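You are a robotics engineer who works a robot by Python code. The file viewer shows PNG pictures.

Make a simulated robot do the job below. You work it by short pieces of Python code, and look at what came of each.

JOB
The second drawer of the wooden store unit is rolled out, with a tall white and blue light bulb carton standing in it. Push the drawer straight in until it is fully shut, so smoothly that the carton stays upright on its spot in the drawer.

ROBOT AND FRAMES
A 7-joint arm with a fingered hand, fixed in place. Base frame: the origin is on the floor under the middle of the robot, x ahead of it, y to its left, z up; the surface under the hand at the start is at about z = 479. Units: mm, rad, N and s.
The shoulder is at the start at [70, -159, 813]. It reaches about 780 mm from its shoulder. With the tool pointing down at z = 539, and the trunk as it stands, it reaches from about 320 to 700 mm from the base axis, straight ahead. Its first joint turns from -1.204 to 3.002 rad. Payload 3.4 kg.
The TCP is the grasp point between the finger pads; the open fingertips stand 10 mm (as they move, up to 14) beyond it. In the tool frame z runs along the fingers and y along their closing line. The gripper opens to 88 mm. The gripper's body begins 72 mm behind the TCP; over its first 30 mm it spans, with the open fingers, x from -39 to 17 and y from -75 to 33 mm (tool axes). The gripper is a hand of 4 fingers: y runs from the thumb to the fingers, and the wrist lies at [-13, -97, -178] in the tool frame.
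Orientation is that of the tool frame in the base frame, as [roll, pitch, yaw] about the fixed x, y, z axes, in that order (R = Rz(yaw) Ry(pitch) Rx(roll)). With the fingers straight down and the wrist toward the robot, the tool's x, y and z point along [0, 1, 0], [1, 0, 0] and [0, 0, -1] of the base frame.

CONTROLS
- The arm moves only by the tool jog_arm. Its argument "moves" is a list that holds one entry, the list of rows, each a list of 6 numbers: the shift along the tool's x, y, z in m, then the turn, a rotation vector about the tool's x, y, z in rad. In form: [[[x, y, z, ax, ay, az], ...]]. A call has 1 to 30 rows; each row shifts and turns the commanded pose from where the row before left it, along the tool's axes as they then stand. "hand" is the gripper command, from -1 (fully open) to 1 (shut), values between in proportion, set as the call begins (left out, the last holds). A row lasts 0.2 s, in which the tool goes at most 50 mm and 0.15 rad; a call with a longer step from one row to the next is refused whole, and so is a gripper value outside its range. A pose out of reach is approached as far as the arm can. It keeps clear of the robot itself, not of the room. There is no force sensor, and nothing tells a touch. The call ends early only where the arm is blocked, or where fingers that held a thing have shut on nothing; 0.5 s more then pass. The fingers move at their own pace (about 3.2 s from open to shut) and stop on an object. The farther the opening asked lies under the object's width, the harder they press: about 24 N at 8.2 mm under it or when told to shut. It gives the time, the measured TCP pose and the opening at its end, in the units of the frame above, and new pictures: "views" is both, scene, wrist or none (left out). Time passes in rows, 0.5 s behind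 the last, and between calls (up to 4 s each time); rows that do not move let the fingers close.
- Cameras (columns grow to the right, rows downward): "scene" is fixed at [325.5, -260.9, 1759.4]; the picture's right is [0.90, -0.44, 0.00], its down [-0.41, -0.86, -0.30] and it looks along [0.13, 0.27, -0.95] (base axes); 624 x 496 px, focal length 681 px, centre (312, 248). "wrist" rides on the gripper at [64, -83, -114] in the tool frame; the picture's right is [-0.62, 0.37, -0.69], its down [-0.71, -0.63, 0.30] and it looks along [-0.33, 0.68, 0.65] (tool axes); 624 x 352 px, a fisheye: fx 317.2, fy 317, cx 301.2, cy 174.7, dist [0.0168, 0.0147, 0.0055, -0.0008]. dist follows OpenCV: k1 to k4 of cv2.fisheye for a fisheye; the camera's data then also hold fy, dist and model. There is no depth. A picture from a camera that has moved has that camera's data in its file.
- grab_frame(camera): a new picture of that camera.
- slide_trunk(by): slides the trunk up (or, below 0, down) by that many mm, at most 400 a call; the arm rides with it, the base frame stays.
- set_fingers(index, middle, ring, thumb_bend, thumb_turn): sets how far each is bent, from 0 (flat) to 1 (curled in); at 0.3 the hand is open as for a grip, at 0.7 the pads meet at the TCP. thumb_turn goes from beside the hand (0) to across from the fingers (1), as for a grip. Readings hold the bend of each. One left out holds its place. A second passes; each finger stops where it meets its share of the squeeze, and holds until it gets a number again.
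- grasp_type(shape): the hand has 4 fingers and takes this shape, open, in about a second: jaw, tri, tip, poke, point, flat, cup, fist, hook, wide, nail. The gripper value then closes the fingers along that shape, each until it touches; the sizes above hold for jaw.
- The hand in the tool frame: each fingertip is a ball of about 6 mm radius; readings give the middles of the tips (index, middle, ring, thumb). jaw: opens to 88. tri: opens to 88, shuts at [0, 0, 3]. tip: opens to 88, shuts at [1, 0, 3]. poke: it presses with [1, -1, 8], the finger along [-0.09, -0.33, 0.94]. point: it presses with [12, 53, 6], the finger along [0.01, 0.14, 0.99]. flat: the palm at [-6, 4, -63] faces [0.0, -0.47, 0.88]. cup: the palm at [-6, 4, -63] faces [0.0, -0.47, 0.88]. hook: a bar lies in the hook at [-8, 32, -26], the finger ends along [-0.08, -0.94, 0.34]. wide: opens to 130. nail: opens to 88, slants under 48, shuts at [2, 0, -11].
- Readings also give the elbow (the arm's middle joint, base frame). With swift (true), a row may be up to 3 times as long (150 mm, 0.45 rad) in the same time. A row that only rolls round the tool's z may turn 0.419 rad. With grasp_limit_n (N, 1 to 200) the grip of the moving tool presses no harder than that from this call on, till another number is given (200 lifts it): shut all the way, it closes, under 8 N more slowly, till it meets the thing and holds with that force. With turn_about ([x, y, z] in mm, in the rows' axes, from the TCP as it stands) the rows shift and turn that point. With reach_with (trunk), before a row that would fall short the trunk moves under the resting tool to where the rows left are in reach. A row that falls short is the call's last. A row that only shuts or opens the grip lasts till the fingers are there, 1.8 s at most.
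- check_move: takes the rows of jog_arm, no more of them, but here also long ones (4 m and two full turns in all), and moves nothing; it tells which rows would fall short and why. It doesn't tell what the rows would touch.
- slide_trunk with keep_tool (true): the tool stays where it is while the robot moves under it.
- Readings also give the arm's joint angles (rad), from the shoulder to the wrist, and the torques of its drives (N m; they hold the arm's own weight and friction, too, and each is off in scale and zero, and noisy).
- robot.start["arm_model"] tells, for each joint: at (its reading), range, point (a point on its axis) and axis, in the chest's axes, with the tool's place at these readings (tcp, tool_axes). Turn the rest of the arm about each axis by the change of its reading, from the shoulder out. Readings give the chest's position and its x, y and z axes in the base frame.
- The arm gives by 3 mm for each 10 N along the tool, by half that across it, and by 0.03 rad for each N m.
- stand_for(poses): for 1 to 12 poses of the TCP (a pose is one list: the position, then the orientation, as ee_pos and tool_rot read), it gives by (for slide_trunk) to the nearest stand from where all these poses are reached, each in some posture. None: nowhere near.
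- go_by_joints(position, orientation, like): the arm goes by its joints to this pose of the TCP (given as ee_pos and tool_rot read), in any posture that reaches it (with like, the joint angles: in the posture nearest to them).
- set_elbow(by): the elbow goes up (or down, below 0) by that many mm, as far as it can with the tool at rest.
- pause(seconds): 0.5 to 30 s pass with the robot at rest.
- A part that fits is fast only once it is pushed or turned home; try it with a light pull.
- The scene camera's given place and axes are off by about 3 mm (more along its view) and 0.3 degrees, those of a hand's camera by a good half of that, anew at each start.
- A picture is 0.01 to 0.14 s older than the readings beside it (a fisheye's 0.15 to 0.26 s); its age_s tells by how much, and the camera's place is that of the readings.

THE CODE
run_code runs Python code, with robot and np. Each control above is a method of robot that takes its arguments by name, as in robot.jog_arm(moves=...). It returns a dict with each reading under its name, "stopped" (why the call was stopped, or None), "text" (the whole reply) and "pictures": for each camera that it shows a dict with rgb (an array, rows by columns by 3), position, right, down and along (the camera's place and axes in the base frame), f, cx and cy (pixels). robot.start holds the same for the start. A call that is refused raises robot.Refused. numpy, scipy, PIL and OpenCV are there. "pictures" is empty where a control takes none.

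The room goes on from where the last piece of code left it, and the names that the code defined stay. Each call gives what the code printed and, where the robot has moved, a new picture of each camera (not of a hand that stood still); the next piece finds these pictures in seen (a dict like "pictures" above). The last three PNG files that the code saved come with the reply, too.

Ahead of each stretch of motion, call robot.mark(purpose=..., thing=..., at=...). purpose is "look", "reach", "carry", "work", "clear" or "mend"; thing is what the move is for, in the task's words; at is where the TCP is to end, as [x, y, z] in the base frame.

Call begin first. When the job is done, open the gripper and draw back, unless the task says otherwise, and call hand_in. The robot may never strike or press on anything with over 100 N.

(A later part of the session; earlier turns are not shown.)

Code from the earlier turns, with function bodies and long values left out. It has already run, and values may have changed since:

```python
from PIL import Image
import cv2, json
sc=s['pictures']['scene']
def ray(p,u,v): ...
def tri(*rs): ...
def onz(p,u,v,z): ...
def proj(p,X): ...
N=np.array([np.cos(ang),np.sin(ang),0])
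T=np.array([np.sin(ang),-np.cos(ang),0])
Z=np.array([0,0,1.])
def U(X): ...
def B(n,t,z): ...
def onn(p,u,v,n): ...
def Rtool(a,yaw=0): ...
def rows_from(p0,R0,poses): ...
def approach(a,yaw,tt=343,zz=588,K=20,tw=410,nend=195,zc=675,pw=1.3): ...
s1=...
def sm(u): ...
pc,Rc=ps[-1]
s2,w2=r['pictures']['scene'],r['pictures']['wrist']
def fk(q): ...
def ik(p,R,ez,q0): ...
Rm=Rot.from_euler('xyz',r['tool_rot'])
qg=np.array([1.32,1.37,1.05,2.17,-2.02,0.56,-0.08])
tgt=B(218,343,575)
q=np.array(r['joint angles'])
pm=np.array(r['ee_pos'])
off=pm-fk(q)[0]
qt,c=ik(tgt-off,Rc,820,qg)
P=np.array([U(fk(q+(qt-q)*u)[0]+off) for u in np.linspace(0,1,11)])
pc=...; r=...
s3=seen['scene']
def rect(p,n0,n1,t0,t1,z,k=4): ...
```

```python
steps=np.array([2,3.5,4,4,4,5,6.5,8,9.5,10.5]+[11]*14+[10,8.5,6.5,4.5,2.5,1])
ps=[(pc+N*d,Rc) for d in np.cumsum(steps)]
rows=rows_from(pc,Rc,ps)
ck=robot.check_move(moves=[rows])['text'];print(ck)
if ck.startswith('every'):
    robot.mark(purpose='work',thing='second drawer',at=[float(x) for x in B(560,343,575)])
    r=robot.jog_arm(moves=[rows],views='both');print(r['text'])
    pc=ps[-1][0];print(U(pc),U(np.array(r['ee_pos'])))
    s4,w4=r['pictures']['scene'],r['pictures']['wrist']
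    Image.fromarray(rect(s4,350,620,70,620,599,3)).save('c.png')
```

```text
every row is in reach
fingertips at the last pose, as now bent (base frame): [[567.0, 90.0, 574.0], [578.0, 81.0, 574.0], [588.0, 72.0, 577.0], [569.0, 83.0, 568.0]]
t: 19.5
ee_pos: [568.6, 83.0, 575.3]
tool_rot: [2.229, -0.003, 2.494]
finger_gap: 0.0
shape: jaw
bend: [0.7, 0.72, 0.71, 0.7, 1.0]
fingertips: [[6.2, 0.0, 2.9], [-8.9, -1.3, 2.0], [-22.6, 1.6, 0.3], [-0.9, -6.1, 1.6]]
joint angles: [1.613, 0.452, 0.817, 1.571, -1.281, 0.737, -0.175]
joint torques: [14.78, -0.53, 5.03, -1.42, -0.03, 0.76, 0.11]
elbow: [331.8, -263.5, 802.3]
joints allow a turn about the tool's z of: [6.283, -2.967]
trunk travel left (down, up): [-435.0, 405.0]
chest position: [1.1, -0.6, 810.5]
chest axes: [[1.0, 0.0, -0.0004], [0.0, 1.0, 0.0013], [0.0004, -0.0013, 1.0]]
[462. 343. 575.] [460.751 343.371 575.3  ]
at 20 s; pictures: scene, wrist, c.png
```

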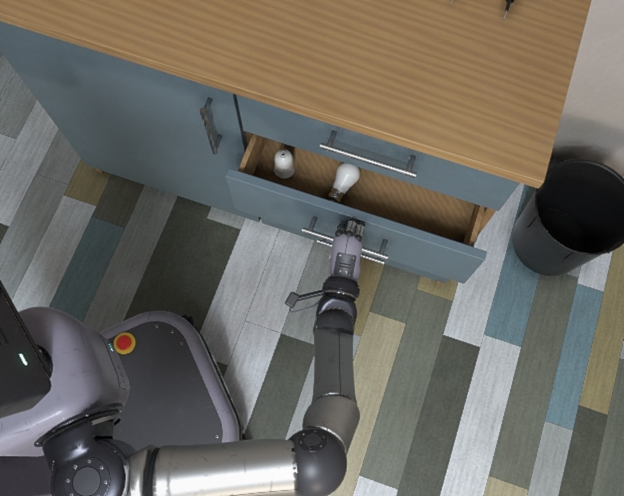

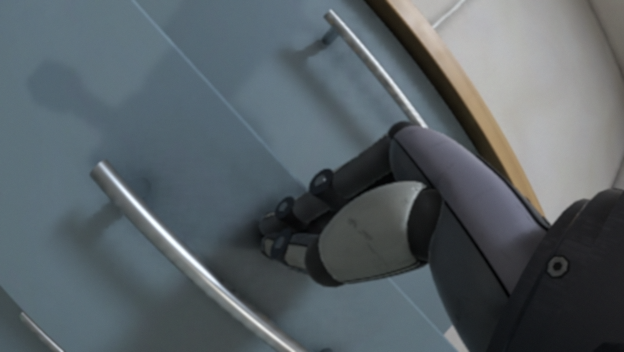

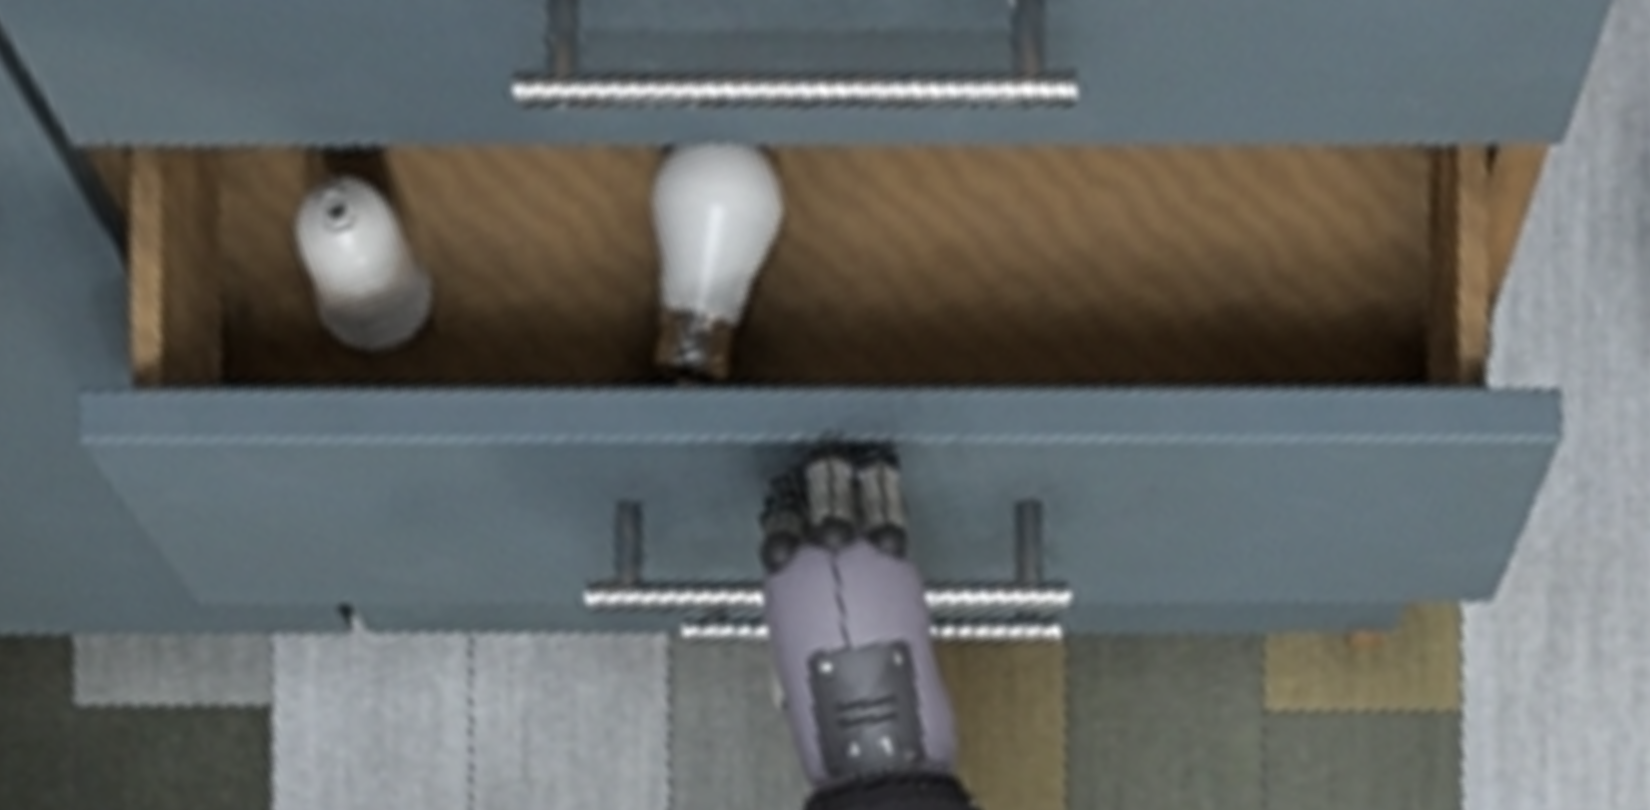

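```python
steps=np.array([1,2.5,4.5,6.5,8,8.5,8.5,8.5,8,7,6,5,4.2,3.6,3,2.6,2.4,2.2,2,1.8,1.5,1.1,.6]);steps*=99/steps.sum()
ps=[(pc+N*d,Rc) for d in np.cumsum(steps)]
rows=rows_from(pc,Rc,ps)
ck=robot.check_move(moves=[rows])['text'];print(ck)
if ck.startswith('every'):
    robot.mark(purpose='work',thing='second drawer',at=[float(x) for x in ps[-1][0]])
    r=robot.jog_arm(moves=[rows],views='both');print(r['text'])
    pc=ps[-1][0];print(U(pc),U(np.array(r['ee_pos'])))
    s5,w5=r['pictures']['scene'],r['pictures']['wrist']
    Image.fromarray(rect(s5,400,670,70,620,599,3)).save('c.png')
    Image.fromarray(w5['rgb']).resize((624*3,352*3),Image.BICUBIC).save('wr.png')
```

```text
every row is in reach
fingertips at the last pose, as now bent (base frame): [[636.0, 160.0, 573.0], [647.0, 150.0, 573.0], [658.0, 142.0, 576.0], [639.0, 152.0, 569.0]]
t: 26.5
ee_pos: [636.7, 152.0, 574.2]
tool_rot: [2.227, -0.002, 2.496]
finger_gap: 0.0
shape: jaw
bend: [0.7, 0.72, 0.71, 0.7, 1.0]
fingertips: [[6.2, 0.0, 2.9], [-9.9, -1.7, 2.4], [-23.7, 1.1, 0.3], [-0.9, -6.1, 1.6]]
joint angles: [1.52, 0.129, 0.845, 1.073, -1.354, 0.649, 0.112]
joint torques: [16.99, -0.72, 4.97, -2.96, 0.26, 0.5, 0.06]
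elbow: [351.2, -172.8, 777.0]
joints allow a turn about the tool's z of: [3.142, -0.873]
trunk travel left (down, up): [-435.0, 405.0]
chest position: [0.6, -0.6, 810.5]
chest axes: [[1.0, -0.0001, 0.0001], [0.0001, 1.0, 0.0012], [-0.0001, -0.0012, 1.0]]
[561. 343. 575.] [557.695 342.735 574.2  ]
at 27 s; pictures: scene, wrist, c.png, wr.png
```

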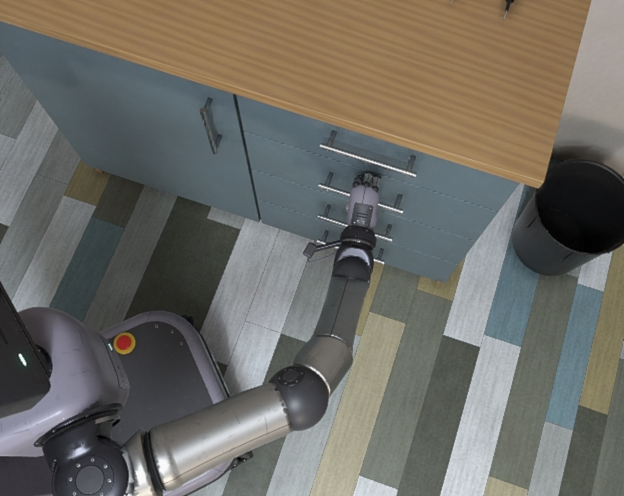

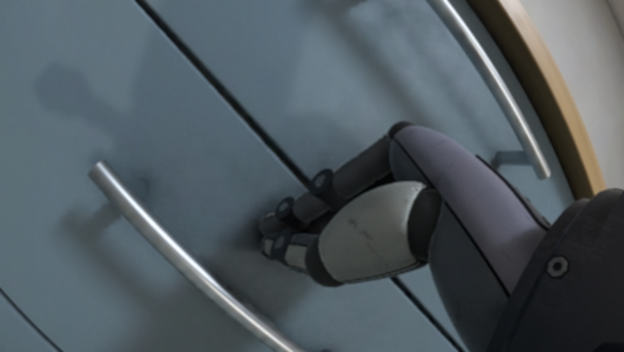

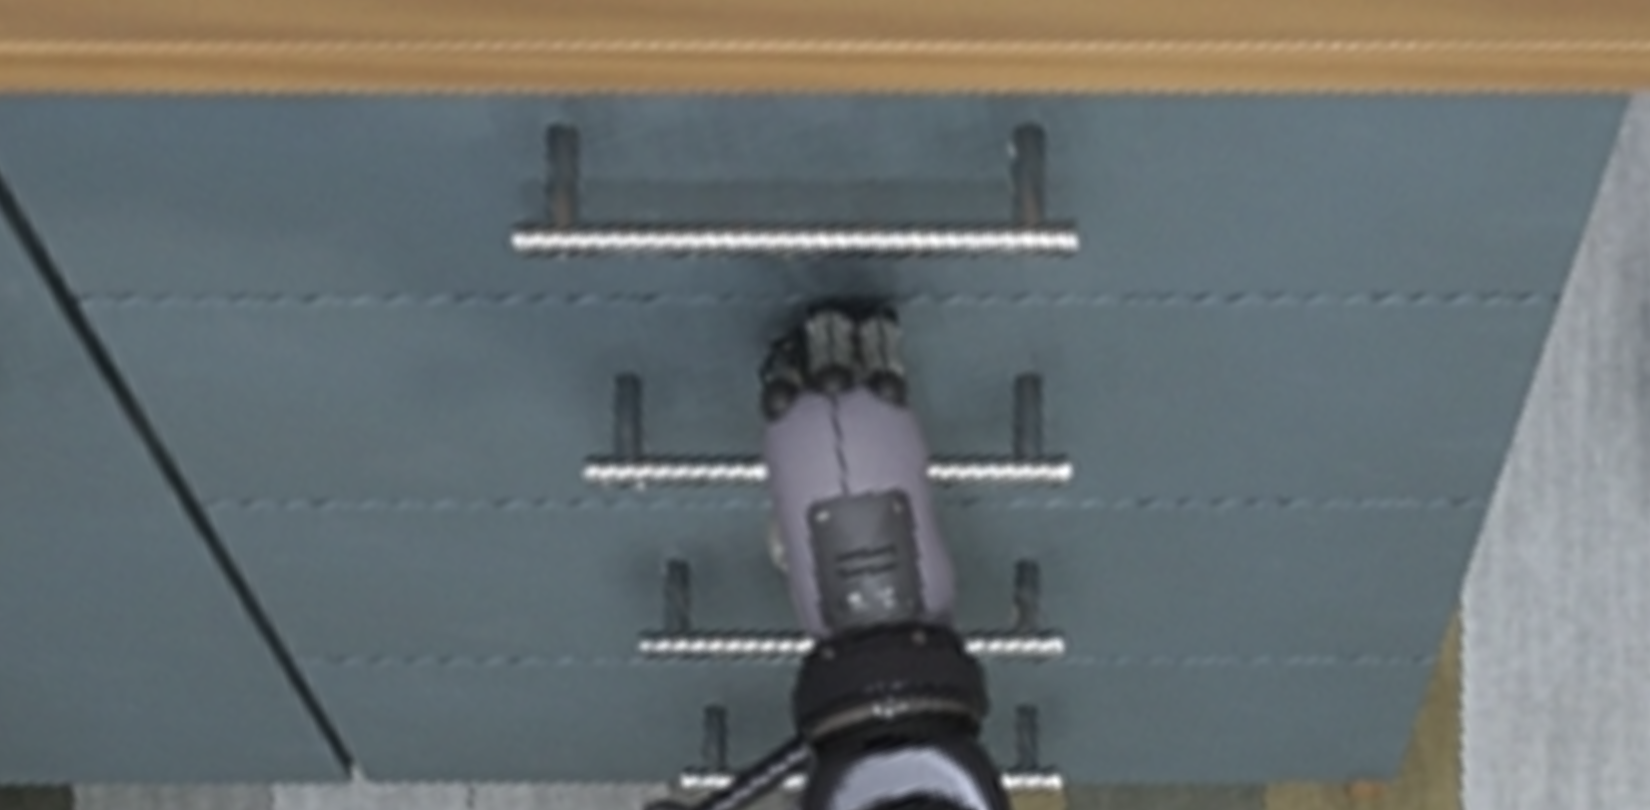

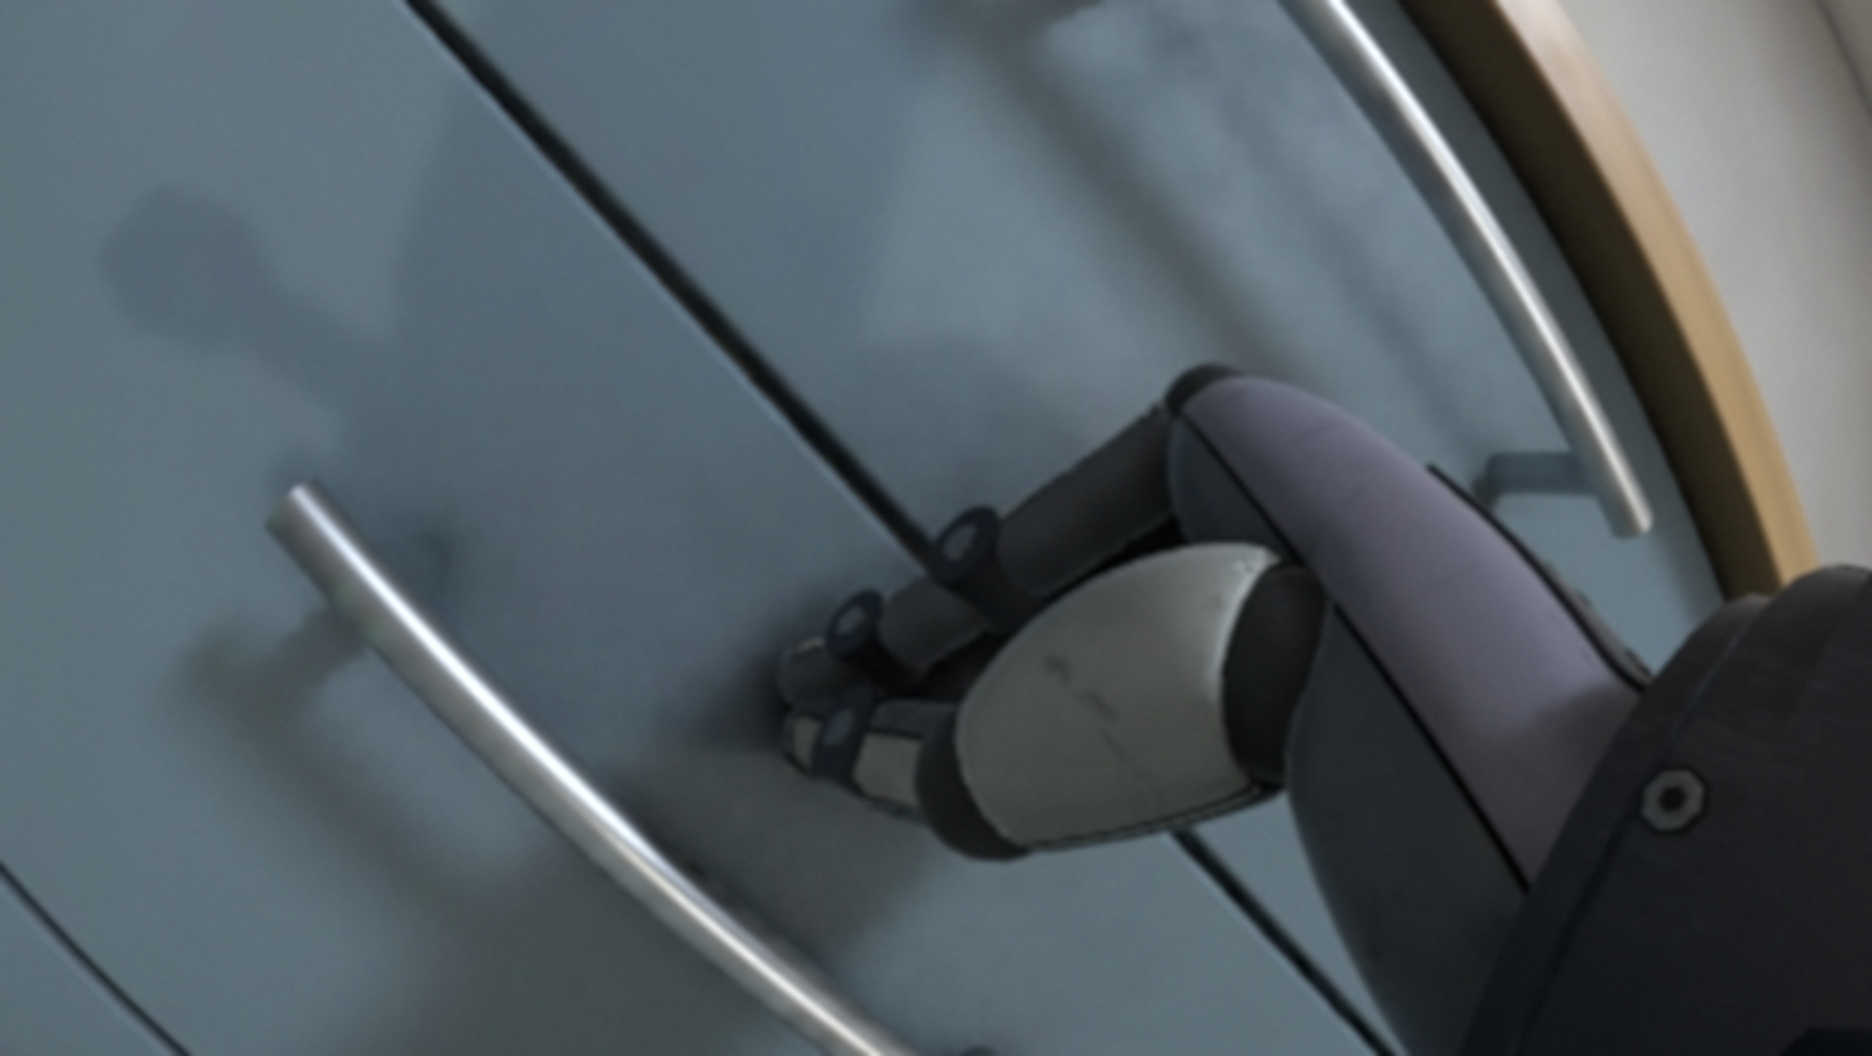

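```python
steps=np.array([6,12,16,18,18,17,14,11,8,5,3,1.])
d=np.cumsum(steps)
ps=[(pc-N*x+Z*0.3*x,Rc) for x in d]
rows=rows_from(pc,Rc,ps)
ck=robot.check_move(moves=[rows])['text'];print(ck)
if ck.startswith('every'):
    robot.mark(purpose='clear',thing='second drawer',at=[float(x) for x in ps[-1][0]])
    r=robot.jog_arm(moves=[rows],hand=-1,views='both');print(r['text'])
    pc=ps[-1][0]
    s6=r['pictures']['scene']
    im=rect(s6,400,670,70,620,599,3);Image.fromarray(im).save('c.png')
    for p in (s5,s6):
        g=rect(p,400,670,70,620,599,3).astype(float).mean(2)[:,1000:1058].mean(1);ys=[]
        for y in (241,471,646,781):
            w=g[y-9:y+10];w=np.clip(w-0.75*w.max(),0,None);ys.append((w*np.arange(y-9,y+10)).sum()/w.sum())
        m=670-np.array(ys)/3-sc['position']@N
        fit=np.polyfit([0,2,3],1/m[[0,2,3]],1);print(np.round(ys,1),'handle 2 stands out by',round((1/np.polyval(fit,1)-m[1])*1.05,2),'mm')
```

```text
every row is in reach
fingertips at the last pose, as now bent (base frame): [[545.0, 69.0, 612.0], [555.0, 57.0, 611.0], [567.0, 50.0, 614.0], [547.0, 61.0, 608.0]]
t: 30.7
ee_pos: [546.9, 62.9, 614.3]
tool_rot: [2.233, -0.005, 2.497]
finger_gap: 79.4
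shape: jaw
bend: [0.31, 0.3, 0.3, 0.36, 0.97]
fingertips: [[4.5, 49.7, 2.5], [-8.7, 49.5, 3.0], [-22.8, 49.5, 0.4], [0.5, -50.3, 0.4]]
joint angles: [1.735, 0.583, 0.801, 1.77, -1.241, 0.7, -0.241]
joint torques: [14.55, 0.47, 4.47, -0.33, -0.03, 0.89, 0.1]
elbow: [314.2, -296.3, 831.3]
joints allow a turn about the tool's z of: [6.283, -3.142]
trunk travel left (down, up): [-435.0, 405.0]
chest position: [0.6, -0.4, 813.1]
chest axes: [[1.0, 0.0, -0.0008], [0.0, 1.0, 0.001], [0.0008, -0.001, 1.0]]
[239.8 471.4 645.2 781. ] handle 2 stands out by 0.04 mm
[239.8 471.4 645.2 780.9] handle 2 stands out by 0.08 mm
at 31 s; pictures: scene, wrist, c.png
```

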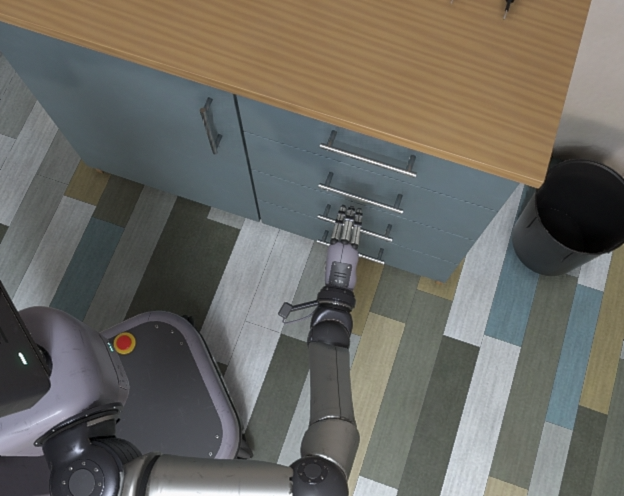

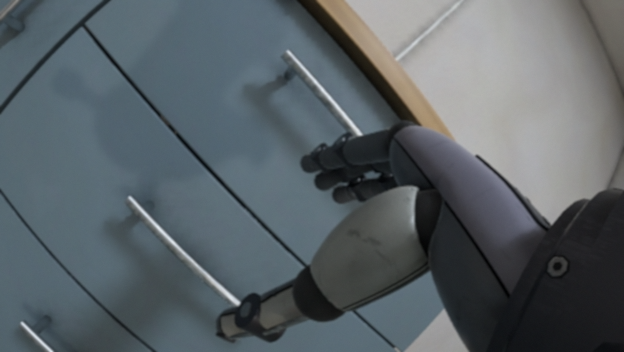

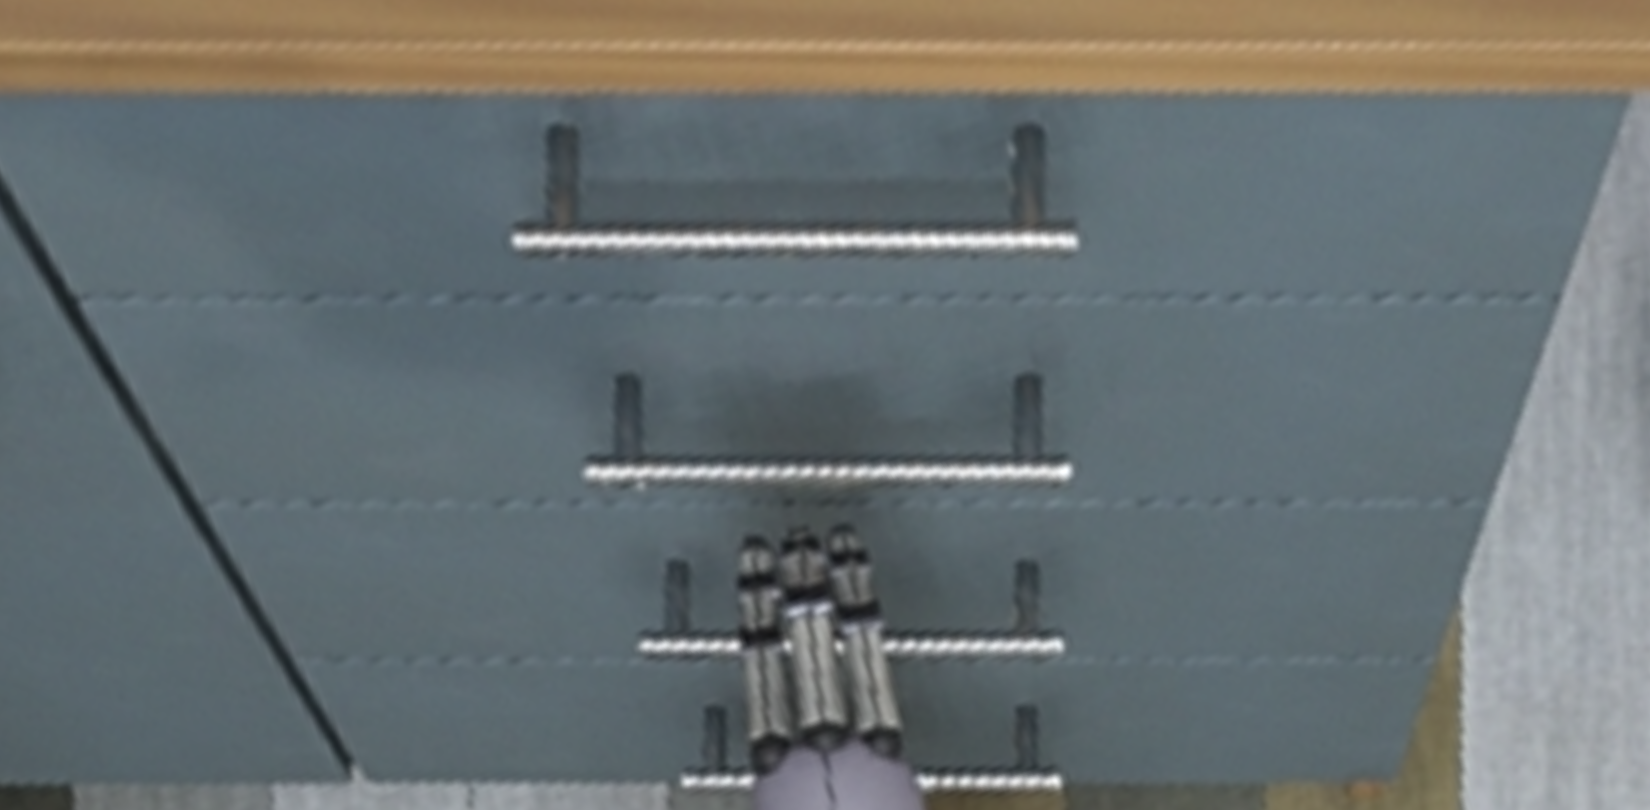

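Request:
hand_in()

```text
Handed in.
```

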